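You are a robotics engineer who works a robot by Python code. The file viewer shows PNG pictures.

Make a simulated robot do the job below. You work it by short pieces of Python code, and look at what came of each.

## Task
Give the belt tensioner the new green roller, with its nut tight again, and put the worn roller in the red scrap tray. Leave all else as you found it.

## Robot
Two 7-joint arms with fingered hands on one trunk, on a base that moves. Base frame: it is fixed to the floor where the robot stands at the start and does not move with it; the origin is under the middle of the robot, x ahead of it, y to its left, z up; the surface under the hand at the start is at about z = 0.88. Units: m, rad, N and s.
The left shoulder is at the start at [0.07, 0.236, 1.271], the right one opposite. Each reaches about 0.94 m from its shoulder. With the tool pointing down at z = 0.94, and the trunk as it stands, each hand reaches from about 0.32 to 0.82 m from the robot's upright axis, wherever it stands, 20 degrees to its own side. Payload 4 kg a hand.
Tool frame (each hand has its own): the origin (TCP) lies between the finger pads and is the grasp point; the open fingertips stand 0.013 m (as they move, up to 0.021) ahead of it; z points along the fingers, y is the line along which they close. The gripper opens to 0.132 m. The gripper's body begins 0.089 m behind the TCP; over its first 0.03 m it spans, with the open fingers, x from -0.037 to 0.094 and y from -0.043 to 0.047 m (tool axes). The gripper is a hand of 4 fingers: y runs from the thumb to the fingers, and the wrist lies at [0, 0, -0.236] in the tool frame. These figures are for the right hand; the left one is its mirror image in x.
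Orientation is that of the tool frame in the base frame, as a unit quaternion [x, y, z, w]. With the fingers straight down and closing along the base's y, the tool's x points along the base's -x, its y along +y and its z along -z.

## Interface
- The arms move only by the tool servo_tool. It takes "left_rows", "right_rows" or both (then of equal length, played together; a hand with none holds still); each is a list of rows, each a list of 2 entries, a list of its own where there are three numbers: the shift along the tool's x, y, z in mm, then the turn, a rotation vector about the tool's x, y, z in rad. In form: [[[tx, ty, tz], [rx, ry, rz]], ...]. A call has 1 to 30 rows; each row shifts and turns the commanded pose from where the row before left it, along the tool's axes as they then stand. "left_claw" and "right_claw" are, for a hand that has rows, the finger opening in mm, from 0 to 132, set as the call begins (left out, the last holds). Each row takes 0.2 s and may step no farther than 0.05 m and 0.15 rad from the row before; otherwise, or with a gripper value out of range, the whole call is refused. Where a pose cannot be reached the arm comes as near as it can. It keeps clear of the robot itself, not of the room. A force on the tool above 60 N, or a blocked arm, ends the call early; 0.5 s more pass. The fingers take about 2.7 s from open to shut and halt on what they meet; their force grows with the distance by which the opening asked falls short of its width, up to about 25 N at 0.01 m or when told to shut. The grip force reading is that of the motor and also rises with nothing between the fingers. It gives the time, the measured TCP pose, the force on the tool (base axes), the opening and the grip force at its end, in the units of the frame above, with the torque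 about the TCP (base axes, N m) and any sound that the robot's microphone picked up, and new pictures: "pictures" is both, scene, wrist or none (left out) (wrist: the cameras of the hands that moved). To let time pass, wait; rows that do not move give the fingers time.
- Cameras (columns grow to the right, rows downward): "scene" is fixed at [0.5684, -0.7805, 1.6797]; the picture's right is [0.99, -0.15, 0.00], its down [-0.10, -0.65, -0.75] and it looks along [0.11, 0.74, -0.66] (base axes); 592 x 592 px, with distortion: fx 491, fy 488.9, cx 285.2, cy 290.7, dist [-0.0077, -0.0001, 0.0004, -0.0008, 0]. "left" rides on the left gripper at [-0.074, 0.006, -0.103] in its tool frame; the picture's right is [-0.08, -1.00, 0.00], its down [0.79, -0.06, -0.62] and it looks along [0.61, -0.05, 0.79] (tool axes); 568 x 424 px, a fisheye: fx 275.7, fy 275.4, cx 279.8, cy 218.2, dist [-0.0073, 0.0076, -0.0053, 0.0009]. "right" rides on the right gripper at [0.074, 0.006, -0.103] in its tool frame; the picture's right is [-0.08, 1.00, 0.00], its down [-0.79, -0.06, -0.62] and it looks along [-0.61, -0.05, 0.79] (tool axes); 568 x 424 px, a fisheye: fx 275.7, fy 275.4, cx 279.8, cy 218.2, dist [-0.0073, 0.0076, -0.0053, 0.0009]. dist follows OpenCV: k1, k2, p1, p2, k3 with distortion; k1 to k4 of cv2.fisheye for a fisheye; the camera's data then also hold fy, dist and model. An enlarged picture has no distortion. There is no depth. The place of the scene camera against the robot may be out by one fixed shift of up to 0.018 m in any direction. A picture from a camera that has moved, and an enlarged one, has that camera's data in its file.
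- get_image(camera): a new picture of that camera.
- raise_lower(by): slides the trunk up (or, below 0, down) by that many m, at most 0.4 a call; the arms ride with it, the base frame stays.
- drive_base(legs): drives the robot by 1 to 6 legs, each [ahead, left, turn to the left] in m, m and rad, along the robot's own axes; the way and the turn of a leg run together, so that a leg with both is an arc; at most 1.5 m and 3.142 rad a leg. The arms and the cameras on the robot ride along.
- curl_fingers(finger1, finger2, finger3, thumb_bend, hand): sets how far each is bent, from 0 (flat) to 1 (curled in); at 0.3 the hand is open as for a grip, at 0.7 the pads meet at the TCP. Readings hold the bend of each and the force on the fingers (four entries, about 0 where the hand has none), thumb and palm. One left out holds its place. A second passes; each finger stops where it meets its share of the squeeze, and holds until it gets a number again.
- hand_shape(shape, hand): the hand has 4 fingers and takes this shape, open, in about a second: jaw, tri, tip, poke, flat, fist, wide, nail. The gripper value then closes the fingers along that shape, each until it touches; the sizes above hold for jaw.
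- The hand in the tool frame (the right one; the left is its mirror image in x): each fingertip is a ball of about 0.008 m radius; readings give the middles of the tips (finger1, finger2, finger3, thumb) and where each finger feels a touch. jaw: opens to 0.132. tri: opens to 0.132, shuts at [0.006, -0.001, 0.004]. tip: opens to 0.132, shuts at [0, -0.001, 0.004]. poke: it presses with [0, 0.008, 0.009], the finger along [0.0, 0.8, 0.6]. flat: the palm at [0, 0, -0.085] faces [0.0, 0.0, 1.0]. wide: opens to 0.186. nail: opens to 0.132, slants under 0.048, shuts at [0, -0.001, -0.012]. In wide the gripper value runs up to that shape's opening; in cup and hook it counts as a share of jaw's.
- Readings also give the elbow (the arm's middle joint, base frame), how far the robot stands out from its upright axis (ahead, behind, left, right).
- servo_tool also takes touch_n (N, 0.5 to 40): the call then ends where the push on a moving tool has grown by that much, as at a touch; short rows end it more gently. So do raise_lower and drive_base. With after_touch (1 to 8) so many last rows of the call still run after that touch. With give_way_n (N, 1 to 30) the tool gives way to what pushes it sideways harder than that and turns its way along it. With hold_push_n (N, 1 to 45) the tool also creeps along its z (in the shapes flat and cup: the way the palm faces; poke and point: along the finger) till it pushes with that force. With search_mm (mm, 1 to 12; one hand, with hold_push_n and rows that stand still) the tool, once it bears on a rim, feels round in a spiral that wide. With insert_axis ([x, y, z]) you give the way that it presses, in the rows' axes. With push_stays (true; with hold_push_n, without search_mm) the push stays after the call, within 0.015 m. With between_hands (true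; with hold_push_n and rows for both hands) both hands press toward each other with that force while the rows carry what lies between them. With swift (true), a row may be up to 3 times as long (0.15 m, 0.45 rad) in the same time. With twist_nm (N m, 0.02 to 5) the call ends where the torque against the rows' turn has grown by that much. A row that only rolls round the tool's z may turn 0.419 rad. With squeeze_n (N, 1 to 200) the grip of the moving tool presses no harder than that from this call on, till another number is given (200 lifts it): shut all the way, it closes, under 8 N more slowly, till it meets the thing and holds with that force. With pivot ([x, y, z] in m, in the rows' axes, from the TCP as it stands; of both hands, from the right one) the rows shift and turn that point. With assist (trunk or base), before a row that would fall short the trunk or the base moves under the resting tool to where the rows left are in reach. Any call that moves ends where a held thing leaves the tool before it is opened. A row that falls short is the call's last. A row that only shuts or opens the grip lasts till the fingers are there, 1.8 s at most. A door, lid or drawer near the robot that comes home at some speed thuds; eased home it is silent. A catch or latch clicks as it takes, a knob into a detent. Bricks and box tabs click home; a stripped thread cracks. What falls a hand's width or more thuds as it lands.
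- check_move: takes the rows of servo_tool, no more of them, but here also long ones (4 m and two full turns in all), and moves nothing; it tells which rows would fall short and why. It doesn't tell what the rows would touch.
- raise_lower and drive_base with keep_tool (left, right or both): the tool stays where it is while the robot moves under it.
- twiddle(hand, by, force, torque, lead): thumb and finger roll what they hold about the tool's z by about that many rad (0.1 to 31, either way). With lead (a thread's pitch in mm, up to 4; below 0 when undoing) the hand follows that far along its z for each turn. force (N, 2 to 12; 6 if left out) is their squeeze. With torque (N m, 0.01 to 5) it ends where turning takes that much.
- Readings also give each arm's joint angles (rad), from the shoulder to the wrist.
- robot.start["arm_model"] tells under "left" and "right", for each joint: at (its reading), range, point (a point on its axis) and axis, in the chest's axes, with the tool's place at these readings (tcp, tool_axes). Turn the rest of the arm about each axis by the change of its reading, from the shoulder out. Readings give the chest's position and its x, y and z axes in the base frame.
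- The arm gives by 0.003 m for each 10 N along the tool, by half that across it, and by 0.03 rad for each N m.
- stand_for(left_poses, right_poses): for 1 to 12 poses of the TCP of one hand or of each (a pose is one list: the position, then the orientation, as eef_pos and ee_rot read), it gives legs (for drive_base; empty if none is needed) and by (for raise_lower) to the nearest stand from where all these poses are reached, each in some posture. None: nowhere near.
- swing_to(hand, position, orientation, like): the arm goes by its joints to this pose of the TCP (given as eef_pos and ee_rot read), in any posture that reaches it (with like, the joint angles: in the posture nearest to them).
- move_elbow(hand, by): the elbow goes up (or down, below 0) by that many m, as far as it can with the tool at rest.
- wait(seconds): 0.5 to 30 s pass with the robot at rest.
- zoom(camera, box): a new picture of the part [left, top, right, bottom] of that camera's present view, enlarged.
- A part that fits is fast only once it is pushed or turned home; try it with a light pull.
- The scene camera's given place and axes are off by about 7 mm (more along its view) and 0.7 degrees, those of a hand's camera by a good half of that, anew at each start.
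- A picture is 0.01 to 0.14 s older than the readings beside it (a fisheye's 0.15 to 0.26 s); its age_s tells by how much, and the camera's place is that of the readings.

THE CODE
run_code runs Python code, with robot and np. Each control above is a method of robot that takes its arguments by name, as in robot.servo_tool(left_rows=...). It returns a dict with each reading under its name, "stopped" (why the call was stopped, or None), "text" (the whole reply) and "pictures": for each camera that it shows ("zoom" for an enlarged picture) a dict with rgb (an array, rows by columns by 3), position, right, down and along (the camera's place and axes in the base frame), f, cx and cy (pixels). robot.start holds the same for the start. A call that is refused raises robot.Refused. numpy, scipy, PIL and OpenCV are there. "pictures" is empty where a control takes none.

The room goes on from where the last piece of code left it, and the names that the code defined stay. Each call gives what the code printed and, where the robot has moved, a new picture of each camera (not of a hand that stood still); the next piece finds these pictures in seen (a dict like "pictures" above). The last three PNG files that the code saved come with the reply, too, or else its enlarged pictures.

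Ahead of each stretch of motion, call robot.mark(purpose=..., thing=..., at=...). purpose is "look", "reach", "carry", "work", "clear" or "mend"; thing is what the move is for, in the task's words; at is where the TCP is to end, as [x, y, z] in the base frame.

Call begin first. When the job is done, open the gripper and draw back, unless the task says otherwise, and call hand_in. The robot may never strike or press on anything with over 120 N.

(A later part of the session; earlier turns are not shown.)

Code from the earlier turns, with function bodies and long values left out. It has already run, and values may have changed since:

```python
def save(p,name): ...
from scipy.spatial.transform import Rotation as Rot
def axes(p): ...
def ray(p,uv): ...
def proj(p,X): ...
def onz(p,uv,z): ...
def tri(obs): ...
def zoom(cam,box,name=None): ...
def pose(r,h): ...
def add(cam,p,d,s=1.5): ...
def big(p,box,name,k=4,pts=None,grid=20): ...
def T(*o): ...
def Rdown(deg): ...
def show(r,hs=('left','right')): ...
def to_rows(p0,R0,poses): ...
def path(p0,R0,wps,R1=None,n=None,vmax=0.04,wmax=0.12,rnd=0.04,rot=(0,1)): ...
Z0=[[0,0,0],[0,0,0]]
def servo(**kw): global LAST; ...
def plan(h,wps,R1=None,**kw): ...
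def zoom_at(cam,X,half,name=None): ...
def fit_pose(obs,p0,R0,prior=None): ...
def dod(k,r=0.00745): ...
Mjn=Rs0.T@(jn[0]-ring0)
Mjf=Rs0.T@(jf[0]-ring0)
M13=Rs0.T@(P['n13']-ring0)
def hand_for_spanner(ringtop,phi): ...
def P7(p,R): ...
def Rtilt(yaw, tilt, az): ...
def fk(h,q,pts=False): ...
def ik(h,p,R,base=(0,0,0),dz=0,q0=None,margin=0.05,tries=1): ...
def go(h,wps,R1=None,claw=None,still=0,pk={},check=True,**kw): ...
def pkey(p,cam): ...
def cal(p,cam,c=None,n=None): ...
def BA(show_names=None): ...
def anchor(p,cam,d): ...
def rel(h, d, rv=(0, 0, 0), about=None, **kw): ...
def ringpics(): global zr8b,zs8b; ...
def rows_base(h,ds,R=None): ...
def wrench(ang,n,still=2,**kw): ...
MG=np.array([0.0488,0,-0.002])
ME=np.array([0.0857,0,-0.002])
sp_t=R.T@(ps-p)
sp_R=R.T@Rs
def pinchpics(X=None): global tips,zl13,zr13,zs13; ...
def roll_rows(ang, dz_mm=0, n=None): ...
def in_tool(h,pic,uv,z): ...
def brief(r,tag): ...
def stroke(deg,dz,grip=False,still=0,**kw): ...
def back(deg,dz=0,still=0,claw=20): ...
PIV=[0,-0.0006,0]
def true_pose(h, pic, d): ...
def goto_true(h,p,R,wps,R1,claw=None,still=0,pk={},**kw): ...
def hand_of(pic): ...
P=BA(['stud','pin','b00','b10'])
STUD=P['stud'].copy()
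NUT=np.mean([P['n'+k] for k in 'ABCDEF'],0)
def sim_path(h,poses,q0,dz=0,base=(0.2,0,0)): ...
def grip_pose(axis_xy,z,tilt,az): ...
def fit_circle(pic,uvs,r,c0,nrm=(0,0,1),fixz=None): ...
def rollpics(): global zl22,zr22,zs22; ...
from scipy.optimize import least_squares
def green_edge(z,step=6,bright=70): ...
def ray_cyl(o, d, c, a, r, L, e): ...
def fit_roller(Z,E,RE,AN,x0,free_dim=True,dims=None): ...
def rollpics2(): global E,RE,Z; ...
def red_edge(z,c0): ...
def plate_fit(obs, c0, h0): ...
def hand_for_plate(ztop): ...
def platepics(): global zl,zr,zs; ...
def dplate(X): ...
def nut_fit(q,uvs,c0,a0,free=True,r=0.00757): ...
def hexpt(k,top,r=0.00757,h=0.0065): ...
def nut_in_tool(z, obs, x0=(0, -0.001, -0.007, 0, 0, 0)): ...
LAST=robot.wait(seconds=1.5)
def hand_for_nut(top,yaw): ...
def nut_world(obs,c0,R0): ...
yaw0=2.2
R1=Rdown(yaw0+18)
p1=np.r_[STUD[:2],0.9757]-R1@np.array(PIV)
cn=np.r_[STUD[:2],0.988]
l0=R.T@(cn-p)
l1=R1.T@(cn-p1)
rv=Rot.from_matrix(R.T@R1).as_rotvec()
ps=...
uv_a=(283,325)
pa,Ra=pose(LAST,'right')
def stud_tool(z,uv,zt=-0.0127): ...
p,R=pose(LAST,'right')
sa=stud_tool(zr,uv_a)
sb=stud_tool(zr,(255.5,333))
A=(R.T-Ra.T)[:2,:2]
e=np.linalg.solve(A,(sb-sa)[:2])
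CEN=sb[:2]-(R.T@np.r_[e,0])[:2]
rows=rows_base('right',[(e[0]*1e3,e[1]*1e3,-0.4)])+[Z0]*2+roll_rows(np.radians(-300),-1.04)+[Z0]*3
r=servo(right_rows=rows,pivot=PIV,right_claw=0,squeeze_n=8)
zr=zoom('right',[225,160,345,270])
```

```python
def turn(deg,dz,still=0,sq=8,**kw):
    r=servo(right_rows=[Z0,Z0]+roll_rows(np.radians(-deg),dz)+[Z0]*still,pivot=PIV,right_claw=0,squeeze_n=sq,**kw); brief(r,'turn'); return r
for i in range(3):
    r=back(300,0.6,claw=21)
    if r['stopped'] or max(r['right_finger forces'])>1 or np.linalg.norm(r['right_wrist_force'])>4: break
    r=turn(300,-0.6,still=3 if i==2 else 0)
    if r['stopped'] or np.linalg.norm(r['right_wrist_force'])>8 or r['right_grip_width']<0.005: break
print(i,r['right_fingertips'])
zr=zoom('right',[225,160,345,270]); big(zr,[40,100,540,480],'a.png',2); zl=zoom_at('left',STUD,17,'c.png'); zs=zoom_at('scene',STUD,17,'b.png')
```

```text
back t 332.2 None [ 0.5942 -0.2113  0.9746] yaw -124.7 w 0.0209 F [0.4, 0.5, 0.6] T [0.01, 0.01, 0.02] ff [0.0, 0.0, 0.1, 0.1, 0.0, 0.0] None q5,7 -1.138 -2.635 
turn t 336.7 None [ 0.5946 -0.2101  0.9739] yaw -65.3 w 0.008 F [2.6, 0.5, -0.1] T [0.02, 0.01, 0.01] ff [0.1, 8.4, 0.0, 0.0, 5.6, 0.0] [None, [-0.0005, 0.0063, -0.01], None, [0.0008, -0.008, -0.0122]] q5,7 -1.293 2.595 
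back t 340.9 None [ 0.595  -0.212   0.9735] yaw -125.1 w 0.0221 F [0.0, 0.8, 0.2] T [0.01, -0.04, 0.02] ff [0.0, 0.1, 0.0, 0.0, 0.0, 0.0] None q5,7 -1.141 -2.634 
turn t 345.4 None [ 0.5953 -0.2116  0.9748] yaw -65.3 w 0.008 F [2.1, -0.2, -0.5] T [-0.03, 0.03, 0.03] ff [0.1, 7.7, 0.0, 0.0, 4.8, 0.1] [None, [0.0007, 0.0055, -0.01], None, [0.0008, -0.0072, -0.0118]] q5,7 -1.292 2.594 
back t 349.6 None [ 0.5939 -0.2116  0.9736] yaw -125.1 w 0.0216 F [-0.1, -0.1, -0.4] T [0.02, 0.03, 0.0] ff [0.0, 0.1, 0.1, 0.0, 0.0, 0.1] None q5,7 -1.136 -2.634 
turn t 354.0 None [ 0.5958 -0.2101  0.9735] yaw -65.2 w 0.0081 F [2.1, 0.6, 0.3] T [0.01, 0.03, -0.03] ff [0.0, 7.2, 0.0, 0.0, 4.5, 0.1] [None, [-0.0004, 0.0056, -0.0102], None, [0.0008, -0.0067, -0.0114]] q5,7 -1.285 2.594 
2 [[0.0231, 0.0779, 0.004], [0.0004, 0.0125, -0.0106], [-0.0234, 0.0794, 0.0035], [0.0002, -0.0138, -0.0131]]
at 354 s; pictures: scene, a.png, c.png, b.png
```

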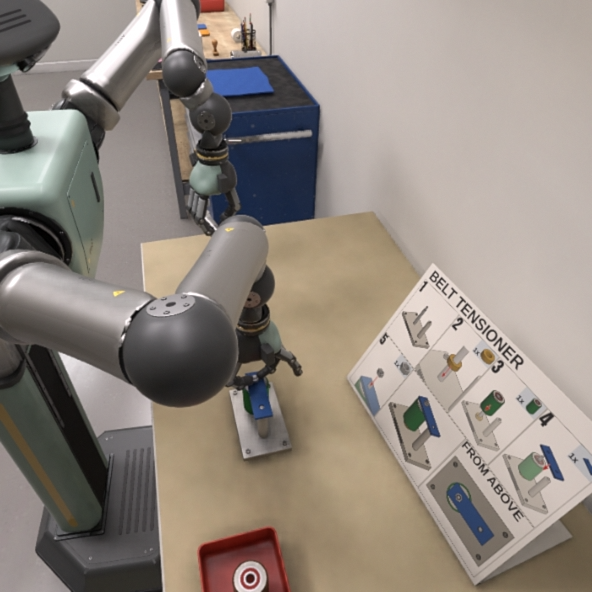

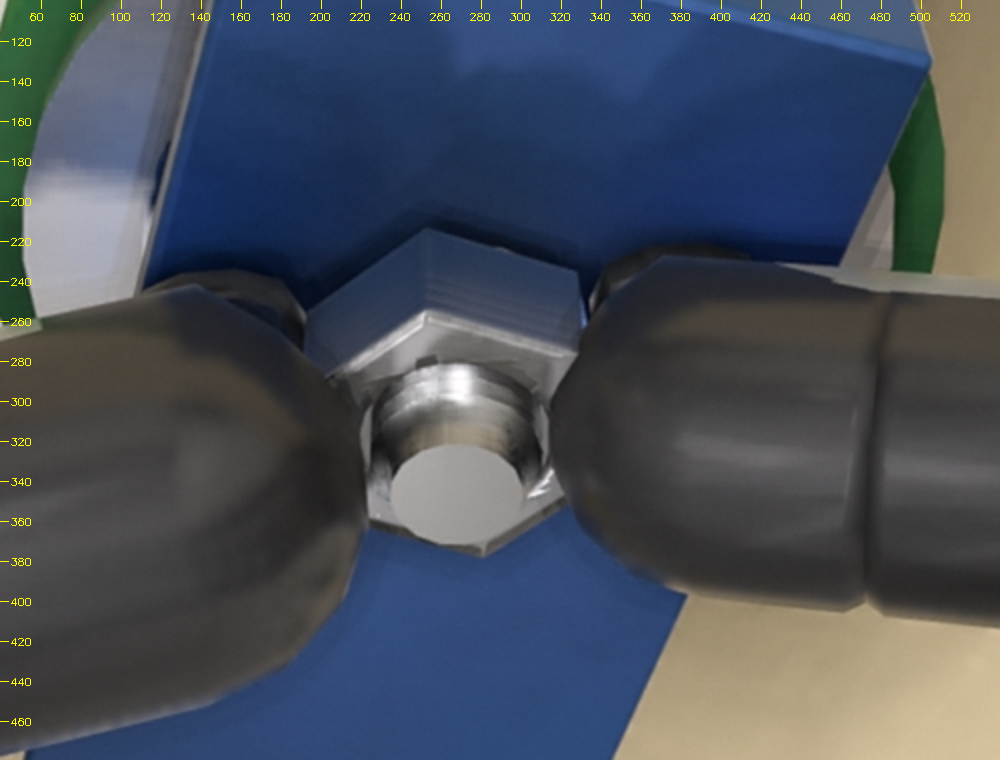

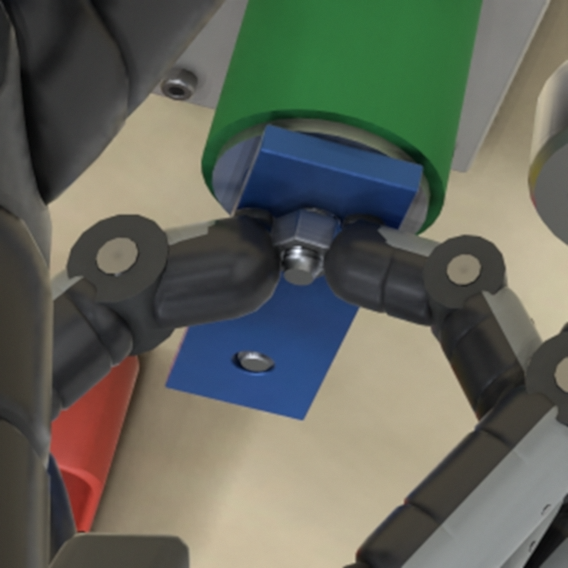

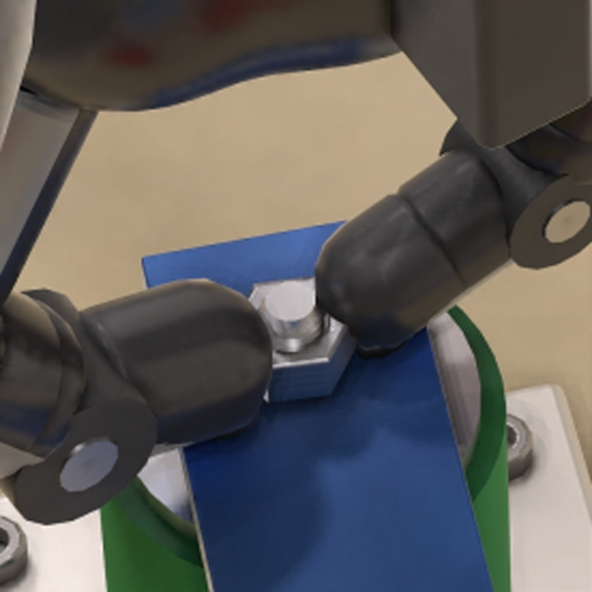

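```python
def nut_on_stud(q,obs,a0,z0=0.985):
    def res(x):
        Rn=Rot.from_euler('z',x[1]).as_matrix(); return np.concatenate([proj(q,np.r_[STUD[:2],x[0]]+Rn@hexpt(k,t_))-uv for k,t_,uv in obs])
    s=least_squares(res,[z0,np.radians(a0)],x_scale=[.001,.01]); print('nut top z %.5f, stud stands out %.2f mm, corner %.1f'%(s.x[0],(STUD[2]-s.x[0])*1e3,np.degrees(s.x[1])%60),np.round(s.fun,1)); return s.x
qr=anchor(zr,'right',{'stud':(268.5,346.5)})
nut_on_stud(qr,[(0,1,(254,255)),(0,0,(254,213)),(5,1,(328,276)),(5,0,(329,235)),(3,1,(282,378))],120)
qs=anchor(zs,'scene',{'stud':(290,300.5)})
nut_on_stud(qs,[(0,1,(328,361)),(0,0,(330,395)),(3,1,(253,285))],-60)
print(NUT)
```

```text
anchor [ 0.0009  0.0011 -0.0001 -0.0011  0.0008 -0.    ] [0.2 0.2]
nut top z 0.98493, stud stands out 3.93 mm, corner 0.9 [-1.2 -0.7 -1.1 -0.4  4.3  0.5  0.  -0.6  0.7  0.8]
anchor [ 0.  0. -0. -0.  0. -0.] [0. 0.]
nut top z 0.98471, stud stands out 4.15 mm, corner 0.7 [ 1.3  0.8  1.1  0.7  0.5 -1.6]
[ 0.5943 -0.2116  0.9832]
at 354 s; pictures: none, as the robot has not moved
```

```python
r=back(300,0.7,claw=21)
r=turn(300,-0.6,still=3); print(r['right_mean force'])
zr=zoom('right',[225,160,345,270]); big(zr,[140,160,400,420],'a.png',4); zs=zoom_at('scene',STUD,17); big(zs,[200,230,400,450],'b.png',4)
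```

```text
back t 358.3 None [ 0.5957 -0.2132  0.9756] yaw -124.9 w 0.0213 F [0.2, -0.4, -0.2] T [0.03, 0.01, 0.0] ff [0.0, 0.1, 0.1, 0.0, 0.1, 0.0] None q5,7 -1.14 -2.641 
turn t 363.1 None [ 0.5954 -0.2112  0.9763] yaw -65.7 w 0.0083 F [2.5, 2.9, 1.0] T [-0.01, 0.01, -0.05] ff [0.1, 7.7, 0.0, 0.0, 4.7, 0.1] [None, [-0.0007, 0.0055, -0.006], None, [0.0019, -0.0075, -0.0061]] q5,7 -1.29 2.597 
[2.64, 2.53, 1.41]
at 363 s; pictures: scene, a.png, b.png
```

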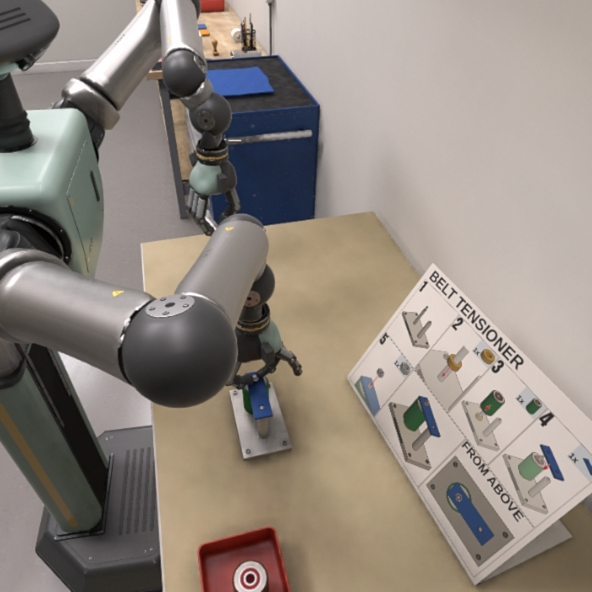

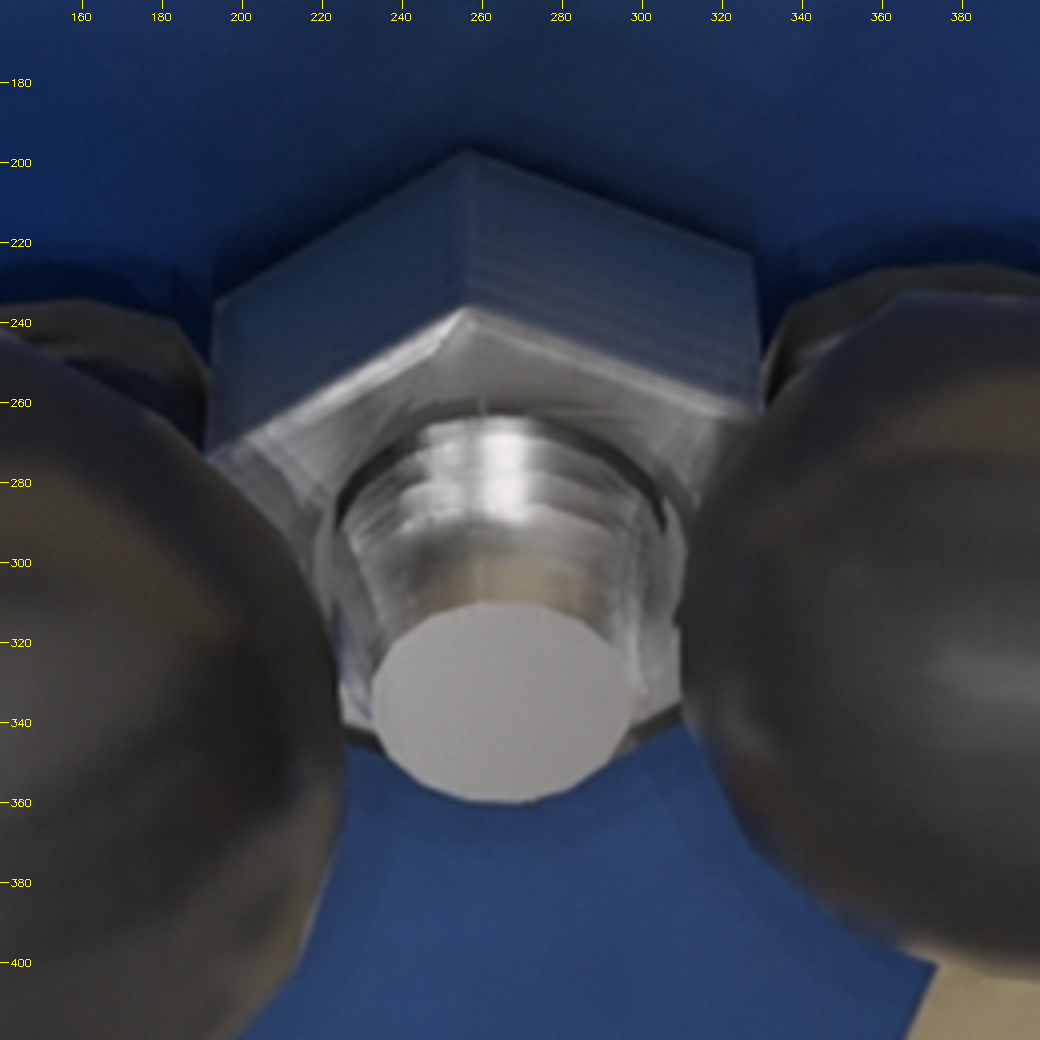

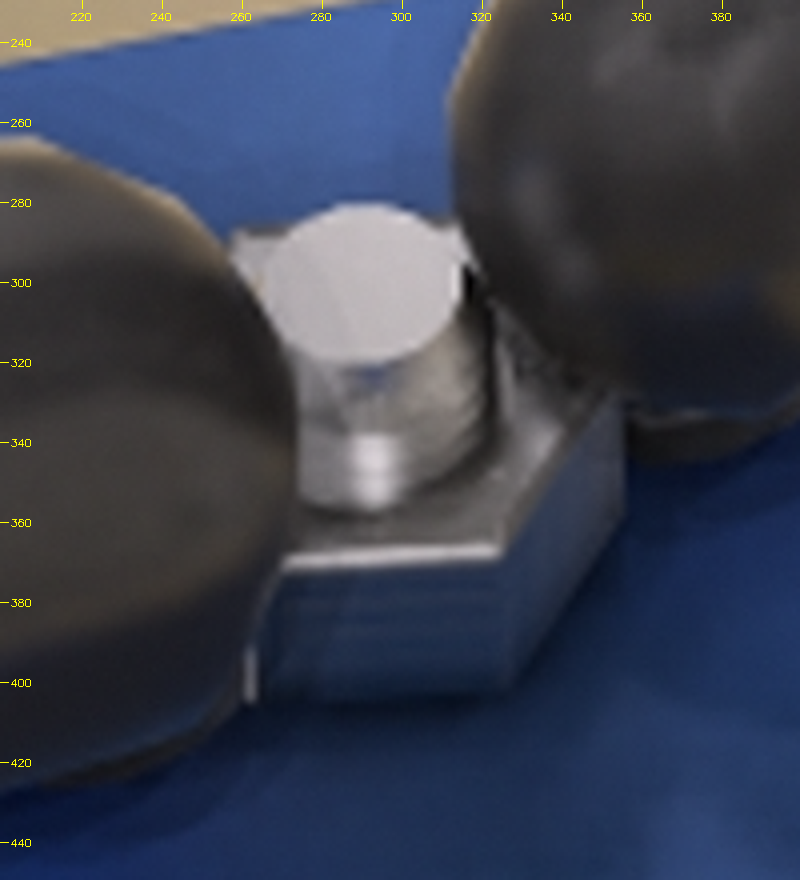

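```python
qr=anchor(zr,'right',{'stud':(265.3,335)})
nut_on_stud(qr,[(0,1,(256,236.5)),(0,0,(256.5,197)),(5,1,(329,263.5)),(5,0,(327.5,224)),(1,0,(193.5,235))],115)
qs=anchor(zs,'scene',{'stud':(290,300.5)})
nut_on_stud(qs,[(0,1,(324.5,368)),(0,0,(327,402)),(3,1,(257.5,287)),(1,0,(356,357))],-65)
# the same fit on the seated nut's corners as first measured
print(np.mean([P[k] for k in ('nA','nB','nC','nD','nE','nF')],0),P['nAb'],P['nBb'],P['stud'])
```

```text
anchor [ 0.0015 -0.0006  0.      0.0006  0.0014 -0.    ] [ 0.3 -0.1]
nut top z 0.98398, stud stands out 4.88 mm, corner 56.1 [ 0.1  0.2 -0.5 -0.1  2.4 -0.1  0.6 -1.  -0.3  0.7]
anchor [ 0.  0. -0. -0.  0. -0.] [0. 0.]
nut top z 0.98382, stud stands out 5.04 mm, corner 56.3 [ 1.1  0.7  0.4  0.7  0.3 -1.3  0.4 -0.2]
[ 0.5943 -0.2116  0.9832] [ 0.5869 -0.2124  0.977 ] [ 0.5914 -0.2184  0.9771] [ 0.5943 -0.2116  0.9889]
at 363 s; pictures: none, as the robot has not moved
```

```python
r=back(236,0.2,claw=21)
rows=[Z0,Z0]+roll_rows(np.radians(-90),-0.2,n=5)+[[[0,0,0.02],[0,0,0.13]]]*19
r=servo(right_rows=rows,pivot=PIV,right_claw=0,squeeze_n=9,twist_nm=0.07); brief(r,'seat')
zr=zoom('right',[225,160,345,270]); big(zr,[140,160,400,420],'a.png',4); zs=zoom_at('scene',STUD,17); big(zs,[200,230,400,450],'b.png',4); zl=zoom_at('left',STUD,17,'c.png')
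```

```text
back t 366.8 None [ 0.594  -0.2119  0.9756] yaw 170.9 w 0.0208 F [0.6, -0.6, 0.7] T [-0.01, 0.0, 0.04] ff [0.0, 0.0, 0.0, 0.1, 0.0, 0.1] None q5,7 -1.171 -1.517 
seat t 374.1 None [ 0.5961 -0.209   0.9775] yaw -60.8 w 0.0081 F [3.1, 3.0, 2.1] T [-0.02, 0.0, 0.07] ff [0.0, 10.6, 0.0, 0.1, 7.5, 0.1] [None, [-0.0008, 0.0058, -0.0041], None, [-0.0003, -0.0086, -0.0045]] q5,7 -1.29 2.512
at 374 s; pictures: scene, right, a.png, b.png, c.png
```

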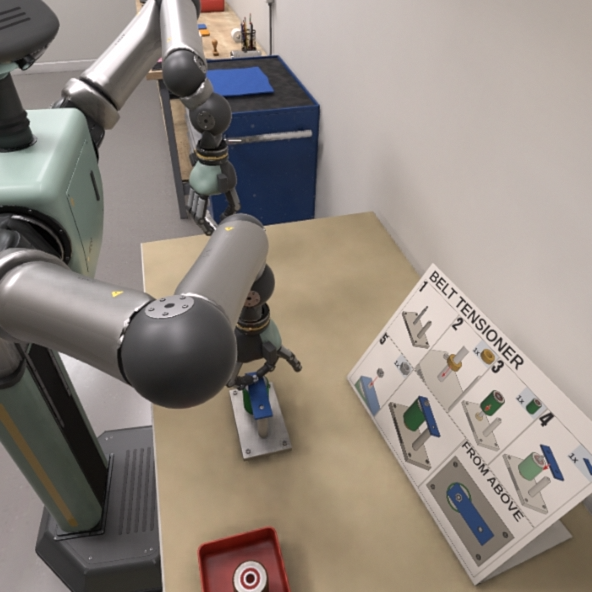

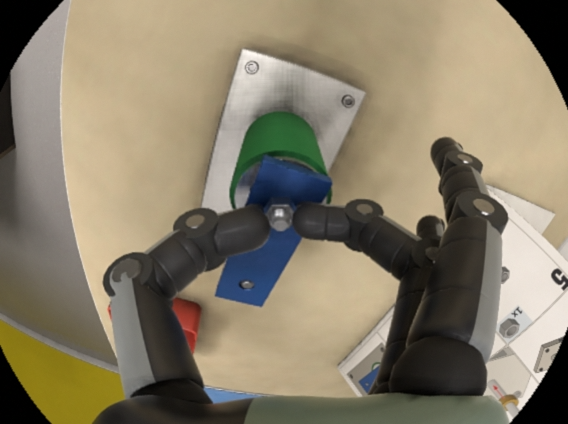

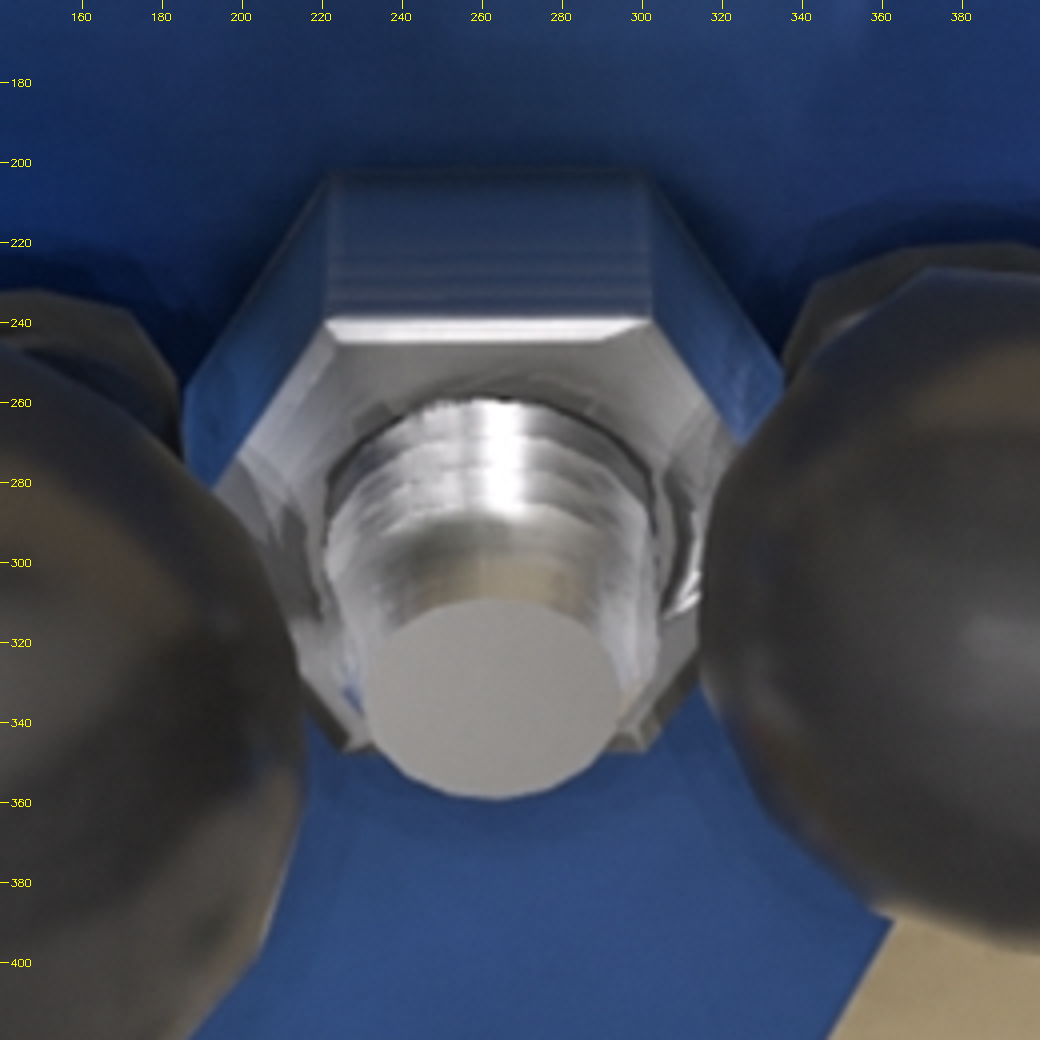

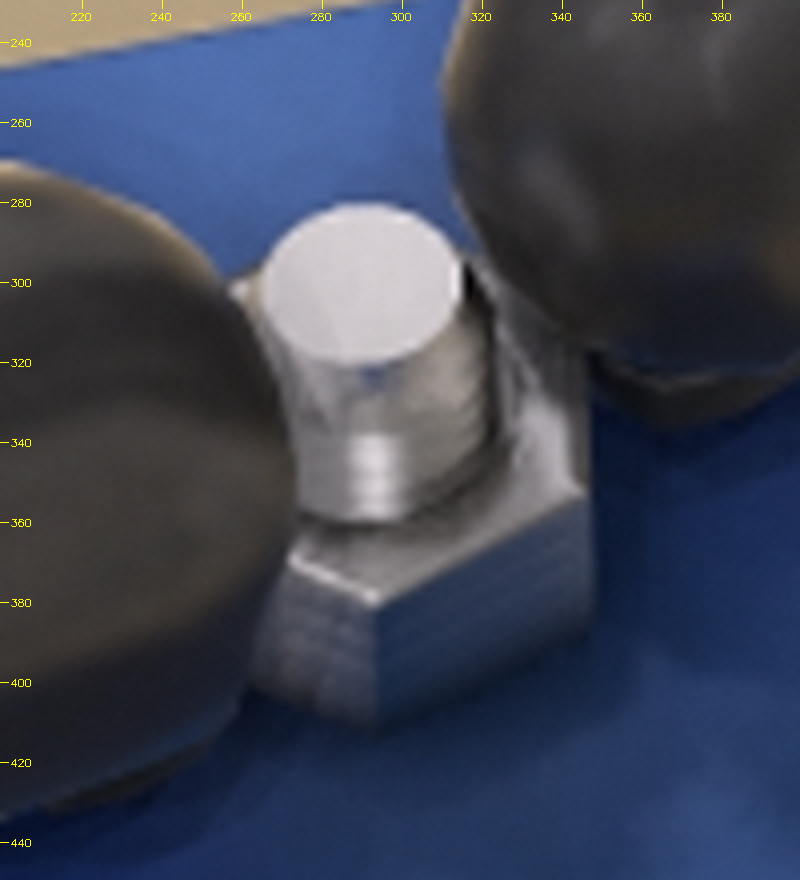

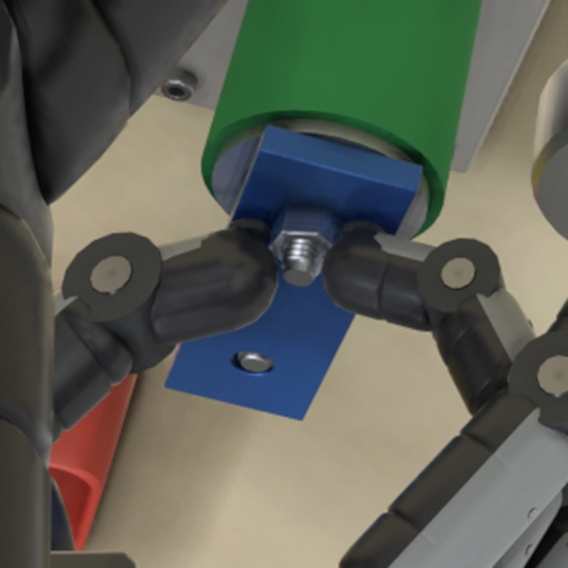

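```python
qr=anchor(zr,'right',{'stud':(263,334.3)})
x1=nut_on_stud(qr,[(0,1,(302.5,238.5)),(0,0,(302,202.5)),(1,1,(220.5,238.5)),(1,0,(221.5,202.5)),(3,1,(225,347.5)),(4,1,(301,347.5))],90)
qs=anchor(zs,'scene',{'stud':(290,300.5)})
x2=nut_on_stud(qs,[(0,1,(293.5,380.5)),(0,0,(295,413)),(1,1,(346.5,353)),(1,0,(348,387))],-95)
robot.mark(purpose='clear',thing='nut',at=[0.515,-0.31,1.03])
p,R=pose(LAST,'right')
wps=[p+[0,0,0.05],[0.515,-0.31,1.035]]; pk=dict(vmax=0.03,wmax=0.145,rnd=0.04,rot=(0.12,1))
rows=[Z0,Z0]+plan('right',wps,Rdown(50),**pk)+[Z0]*2
t_=robot.check_move(right_rows=rows)['text']; print(len(rows),t_)
if t_.startswith('every row'):
    r=servo(right_rows=rows,right_claw=30); brief(r,'away')
    zr=zoom_at('right',NUT,28); zs=zoom_at('scene',NUT,17); zl=zoom_at('left',NUT,17)
    big(zr,[120,120,440,440],'a.png',3); big(zs,[180,200,400,420],'b.png',4); big(zl,[200,200,400,400],'c.png',4)
```

```text
anchor [-0.0001  0.0009 -0.     -0.0009 -0.0001  0.    ] [-0.   0.2]
nut top z 0.98306, stud stands out 5.80 mm, corner 25.0 [ 0.5  0.9 -1.1 -2.2  0.7  1.7  0.9 -1.5 -0.3  0.7  0.3  0. ]
anchor [ 0.  0. -0. -0.  0. -0.] [0. 0.]
nut top z 0.98332, stud stands out 5.53 mm, corner 24.8 [-0.9 -0.1 -0.5  1.3  0.6 -0.5  0.8 -0.6]
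22 right hand would fall short: row 15, 16, 17, 18, 19 (row 15: joint 4, 5 at its end (1 is at the shoulder); short by 0.005 m and 0.07 rad; the last pose is in reach with the trunk moved by 0.1 m; with assist the robot looks for a place from which the rows are in reach)
right fingertips at the last pose, as now bent (base frame): [[0.439, -0.279, 1.028], [0.504, -0.304, 1.044], [0.467, -0.243, 1.029], [0.525, -0.321, 1.046]]
at 374 s; pictures: scene
```

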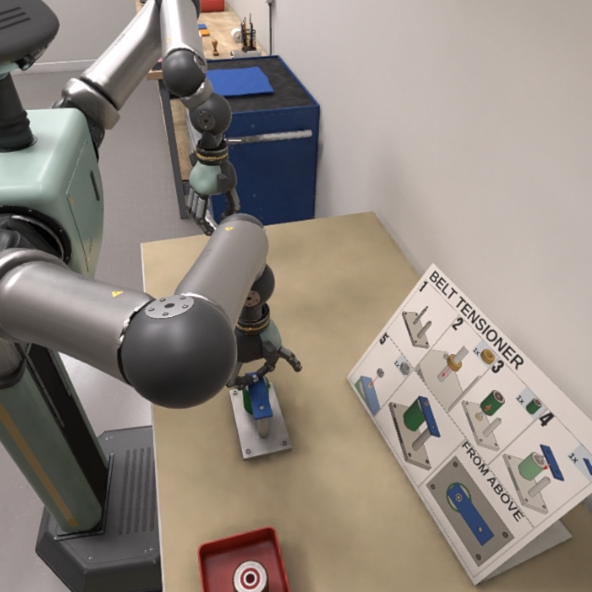

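```python
rp=robot.get_image(camera='right')['pictures']['right']
p,R=pose(LAST,'right'); cpos=R.T@(np.array(rp['position'])-p); cax=R.T@axes(rp)
def cam_at(pt,Rt):
    q=dict(rp); q['position']=pt+Rt@cpos; q['right'],q['down'],q['along']=(Rt@cax).T; return q
def segd(a,b,c,d):
    t=np.linspace(0,1,60)[:,None]; return np.min(np.linalg.norm((a+t*(b-a))[:,None]-(c+t*(d-c))[None],axis=2))
SC=np.array([0.5684,-0.7805,1.6797])
for tgt,yaw,tilt in [((0.535,-0.30,1.02),50,0),((0.53,-0.32,1.01),50,0),((0.515,-0.31,1.02),50,-10),((0.505,-0.29,1.02),35,-15),((0.515,-0.33,1.02),55,-10),((0.50,-0.27,1.02),25,-20),((0.68,-0.33,1.03),100,0)]:
    Rt=Rot.from_rotvec([0,-np.radians(tilt),0]).as_matrix()@Rdown(yaw); pt=np.array(tgt)
    rows=[Z0,Z0]+plan('right',[p+[0,0,0.045],pt],Rt,**pk)+[Z0]*2
    t_=robot.check_move(right_rows=rows)['text'][:60]; q=cam_at(pt,Rt); d=NUT-q['position']
    w=pt-Rt[:,2]*0.30
    print(tgt,yaw,tilt,len(rows),t_[:30],'wrist',w.round(2),'px',proj(q,NUT).round(),'az %.0f'%np.degrees(np.arctan2(d[1],d[0])),'LOS hand %.3f thumb %.3f'%(segd(NUT,SC,pt-Rt[:,2]*0.09,w),segd(NUT,SC,pt+Rt@[0,-0.06,-0.05],pt+Rt@[0,-0.04,-0.1])))
```

```text
(0.535, -0.3, 1.02) 50 0 22 right hand would fall short: r wrist [ 0.54 -0.3   1.32] px [304. 285.] az 52 LOS hand 0.056 thumb 0.024
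(0.53, -0.32, 1.01) 50 0 22 every row is in reach
right fi wrist [ 0.53 -0.32  1.31] px [316. 306.] az 55 LOS hand 0.060 thumb 0.037
(0.515, -0.31, 1.02) 50 -10 22 every row is in reach
right fi wrist [ 0.57 -0.31  1.32] px [290. 315.] az 54 LOS hand 0.057 thumb 0.030
(0.505, -0.29, 1.02) 35 -15 20 every row is in reach
right fi wrist [ 0.58 -0.29  1.31] px [304. 321.] az 43 LOS hand 0.064 thumb 0.037
(0.515, -0.33, 1.02) 55 -10 23 every row is in reach
right fi wrist [ 0.57 -0.33  1.32] px [291. 324.] az 59 LOS hand 0.052 thumb 0.037
(0.5, -0.27, 1.02) 25 -20 19 every row is in reach
right fi wrist [ 0.6  -0.27  1.3 ] px [305. 327.] az 35 LOS hand 0.067 thumb 0.040
(0.68, -0.33, 1.03) 100 0 29 every row is in reach
right fi wrist [ 0.68 -0.33  1.33] px [360. 289.] az 116 LOS hand 0.091 thumb 0.130
at 374 s; pictures: scene
```

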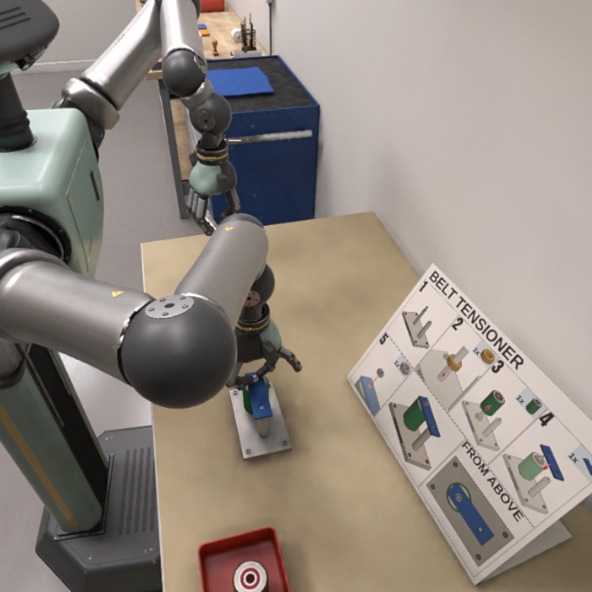

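```python
pt=np.array([0.528,-0.322,1.01]); Rt=Rdown(52)
robot.mark(purpose='clear',thing='nut',at=pt.tolist())
rows=[Z0,Z0]+plan('right',[p+[0,0,0.045],pt],Rt,**pk)+[Z0]*2
t_=robot.check_move(right_rows=rows)['text']; print(len(rows),t_)
if t_.startswith('every row'):
    r=servo(right_rows=rows,right_claw=30); brief(r,'away')
    zr=zoom_at('right',NUT,28); zs=zoom_at('scene',NUT,17); zl=zoom_at('left',NUT,17)
    big(zr,[120,120,440,440],'a.png',3); big(zs,[180,200,400,420],'b.png',4); big(zl,[200,200,400,400],'c.png',4)
```

```text
22 right hand would fall short: row 20 (row 20: joint 4, 5 at its end (1 is at the shoulder); short by 0.003 m and 0.035 rad; the last pose is in reach with the trunk moved by 0.05 m; with assist the robot looks for a place from which the rows are in reach)
right fingertips at the last pose, as now bent (base frame): [[0.451, -0.294, 1.003], [0.517, -0.316, 1.019], [0.477, -0.257, 1.004], [0.538, -0.333, 1.021]]
at 374 s; pictures: scene
```

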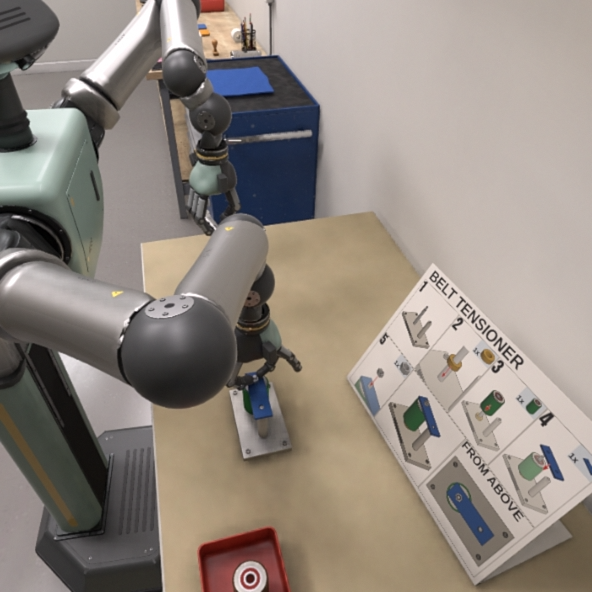

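```python
pt=np.array([0.517,-0.322,1.013]); Rt=Rot.from_rotvec([0,np.radians(7),0]).as_matrix()@Rdown(52)
robot.mark(purpose='clear',thing='nut',at=pt.tolist())
rows=[Z0,Z0]+plan('right',[p+[0,0,0.045],pt],Rt,**pk)+[Z0]*2
t_=robot.check_move(right_rows=rows)['text']; print(len(rows),t_,pt-Rt[:,2]*0.3,proj(cam_at(pt,Rt),NUT))
if t_.startswith('every row'):
    r=servo(right_rows=rows,right_claw=30); brief(r,'away')
    zr=zoom_at('right',NUT,28); zs=zoom_at('scene',NUT,17); zl=zoom_at('left',NUT,17)
    big(zr,[120,120,440,440],'a.png',3); big(zs,[180,200,400,420],'b.png',4); big(zl,[200,200,400,400],'c.png',4)
```

```text
22 every row is in reach
right fingertips at the last pose, as now bent (base frame): [[0.44, -0.294, 1.016], [0.507, -0.316, 1.023], [0.466, -0.256, 1.013], [0.529, -0.333, 1.022]] [ 0.5536 -0.322   1.3108] [297.8284 321.1518]
away t 379.9 None [ 0.5153 -0.3237  1.0106] yaw 52.2 w 0.0302 F [0.4, 0.1, -0.1] T [-0.01, 0.01, 0.01] ff [0.0, 0.0, 0.0, 0.1, 0.0, 0.0] None q5,7 -1.475 0.258
at 380 s; pictures: scene, right, a.png, b.png, c.png
```

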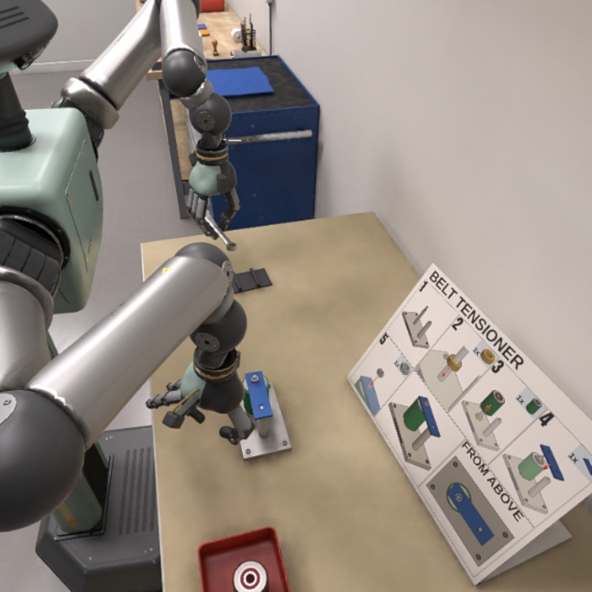

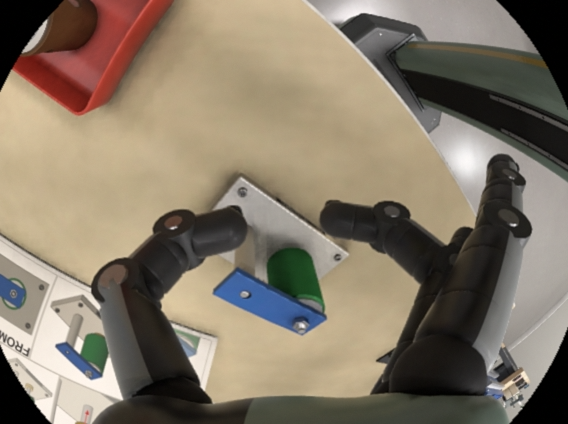

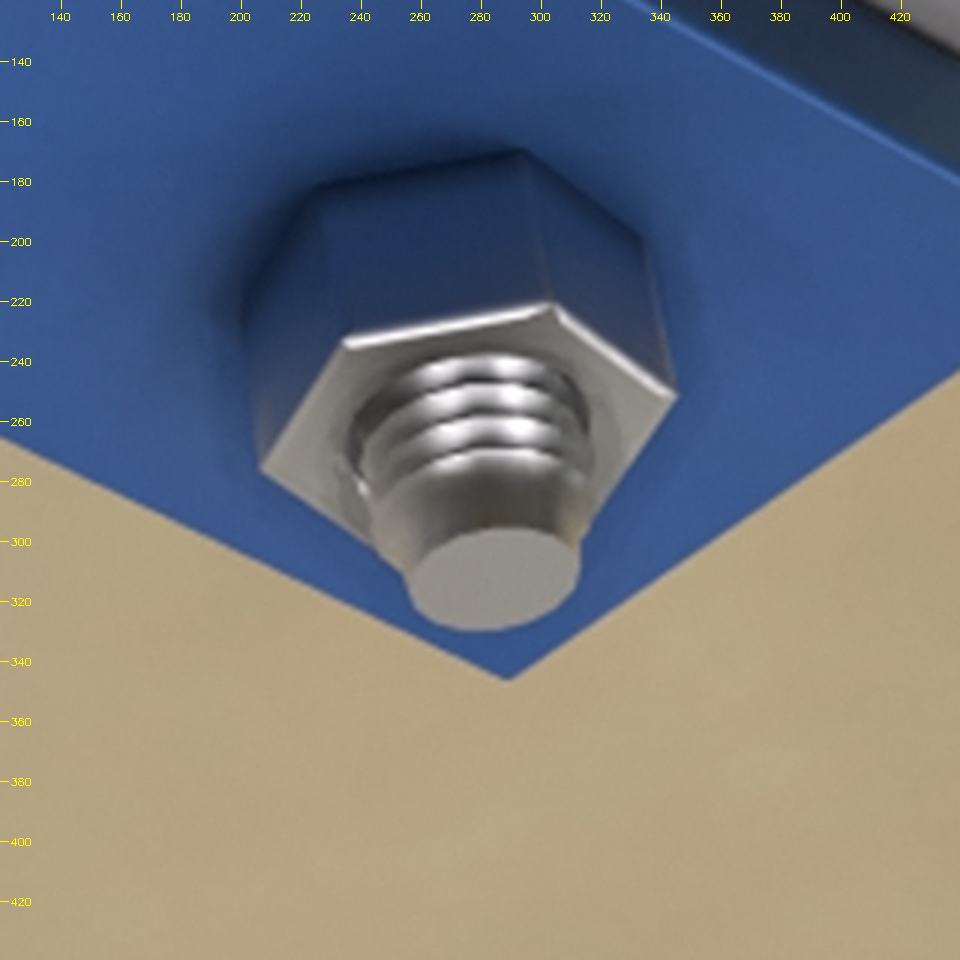

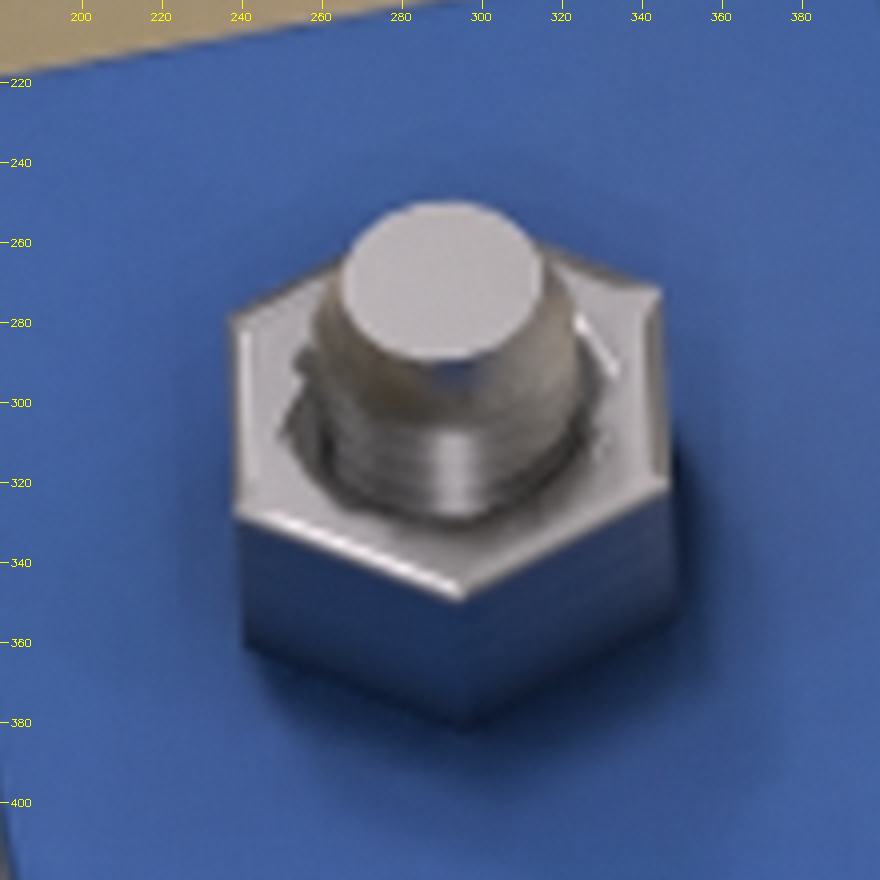

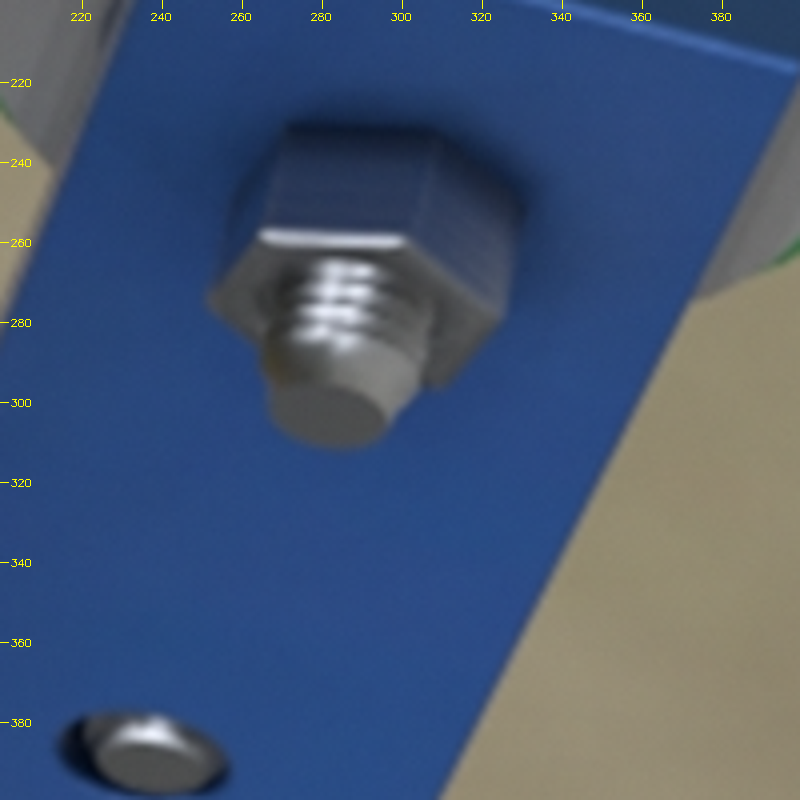

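```python
qr=anchor(zr,'right',{'stud':(284.5,312.3)})
x1=nut_on_stud(qr,[(0,1,(234,231.5)),(0,0,(225.5,181)),(5,1,(304,219.5)),(5,0,(294,169)),(4,1,(345.5,251.5)),(4,0,(334,198)),(1,1,(206.5,276))],-95)
qs=anchor(zs,'scene',{'stud':(290,269.5)})
x2=nut_on_stud(qs,[(0,1,(294.5,350)),(0,0,(296,382)),(1,1,(347,321.5)),(2,1,(345,271.5)),(4,1,(236.5,279)),(5,1,(238,328)),(5,0,(240.5,361))],-95)
print(sp_t,sp_R,M13,ME,MG,Mjn,Mjf)
p,R=pose(LAST,'left'); pe,Re=p+R@sp_t,R@sp_R
lp=robot.get_image(camera='left')['pictures']['left']; c=proj(cal(lp,'left',n=np.zeros(6)),pe); print(c)
zlr=zoom('left',[c[0]-30,c[1]-36,c[0]+30,c[1]+24]); q=cal(zlr,'left',n=np.zeros(6))
big(zlr,[60,100,508,548],'a.png',2,pts=[proj(q,pe+Re@dod(k)) for k in range(12)])
zlw=zoom('left',[130,70,430,370]); q=cal(zlw,'left',n=np.zeros(6))
big(zlw,[0,0,568,568],'b.png',2,pts=[proj(q,pe+Re@np.array(m)) for m in (M13,ME,MG)]+[proj(q,pe+Re@dod(k)) for k in range(12)])
```

```text
anchor [ 0.0002  0.0001 -0.0001 -0.0002  0.0004 -0.0002] [0. 0.]
nut top z 0.98317, stud stands out 5.69 mm, corner 26.1 [-0.6  1.7 -0.4 -1.2  0.5  1.1  0.5 -1.6  0.6 -0.4  1.2  0.1 -0.3 -0.1]
anchor [ 0.      0.     -0.     -0.0001  0.     -0.    ] [0. 0.]
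nut top z 0.98320, stud stands out 5.65 mm, corner 26.0 [-0.5 -0.  -0.   1.8  0.8 -0.4  0.1 -0.7 -0.6 -1.4 -0.1 -0.  -0.5  0.9]
[ 0.0765 -0.0009 -0.001 ] [[-0.9995  0.025  -0.0206]
 [ 0.0234  0.997   0.0742]
 [ 0.0224  0.0737 -0.997 ]] [ 0.1189  0.0001 -0.002 ] [ 0.0857  0.     -0.002 ] [ 0.0488  0.     -0.002 ] [ 0.1617 -0.0017 -0.0019] [ 0.158   0.0123 -0.003 ]
[269.0697 298.5382]
at 380 s; pictures: a.png, b.png
```

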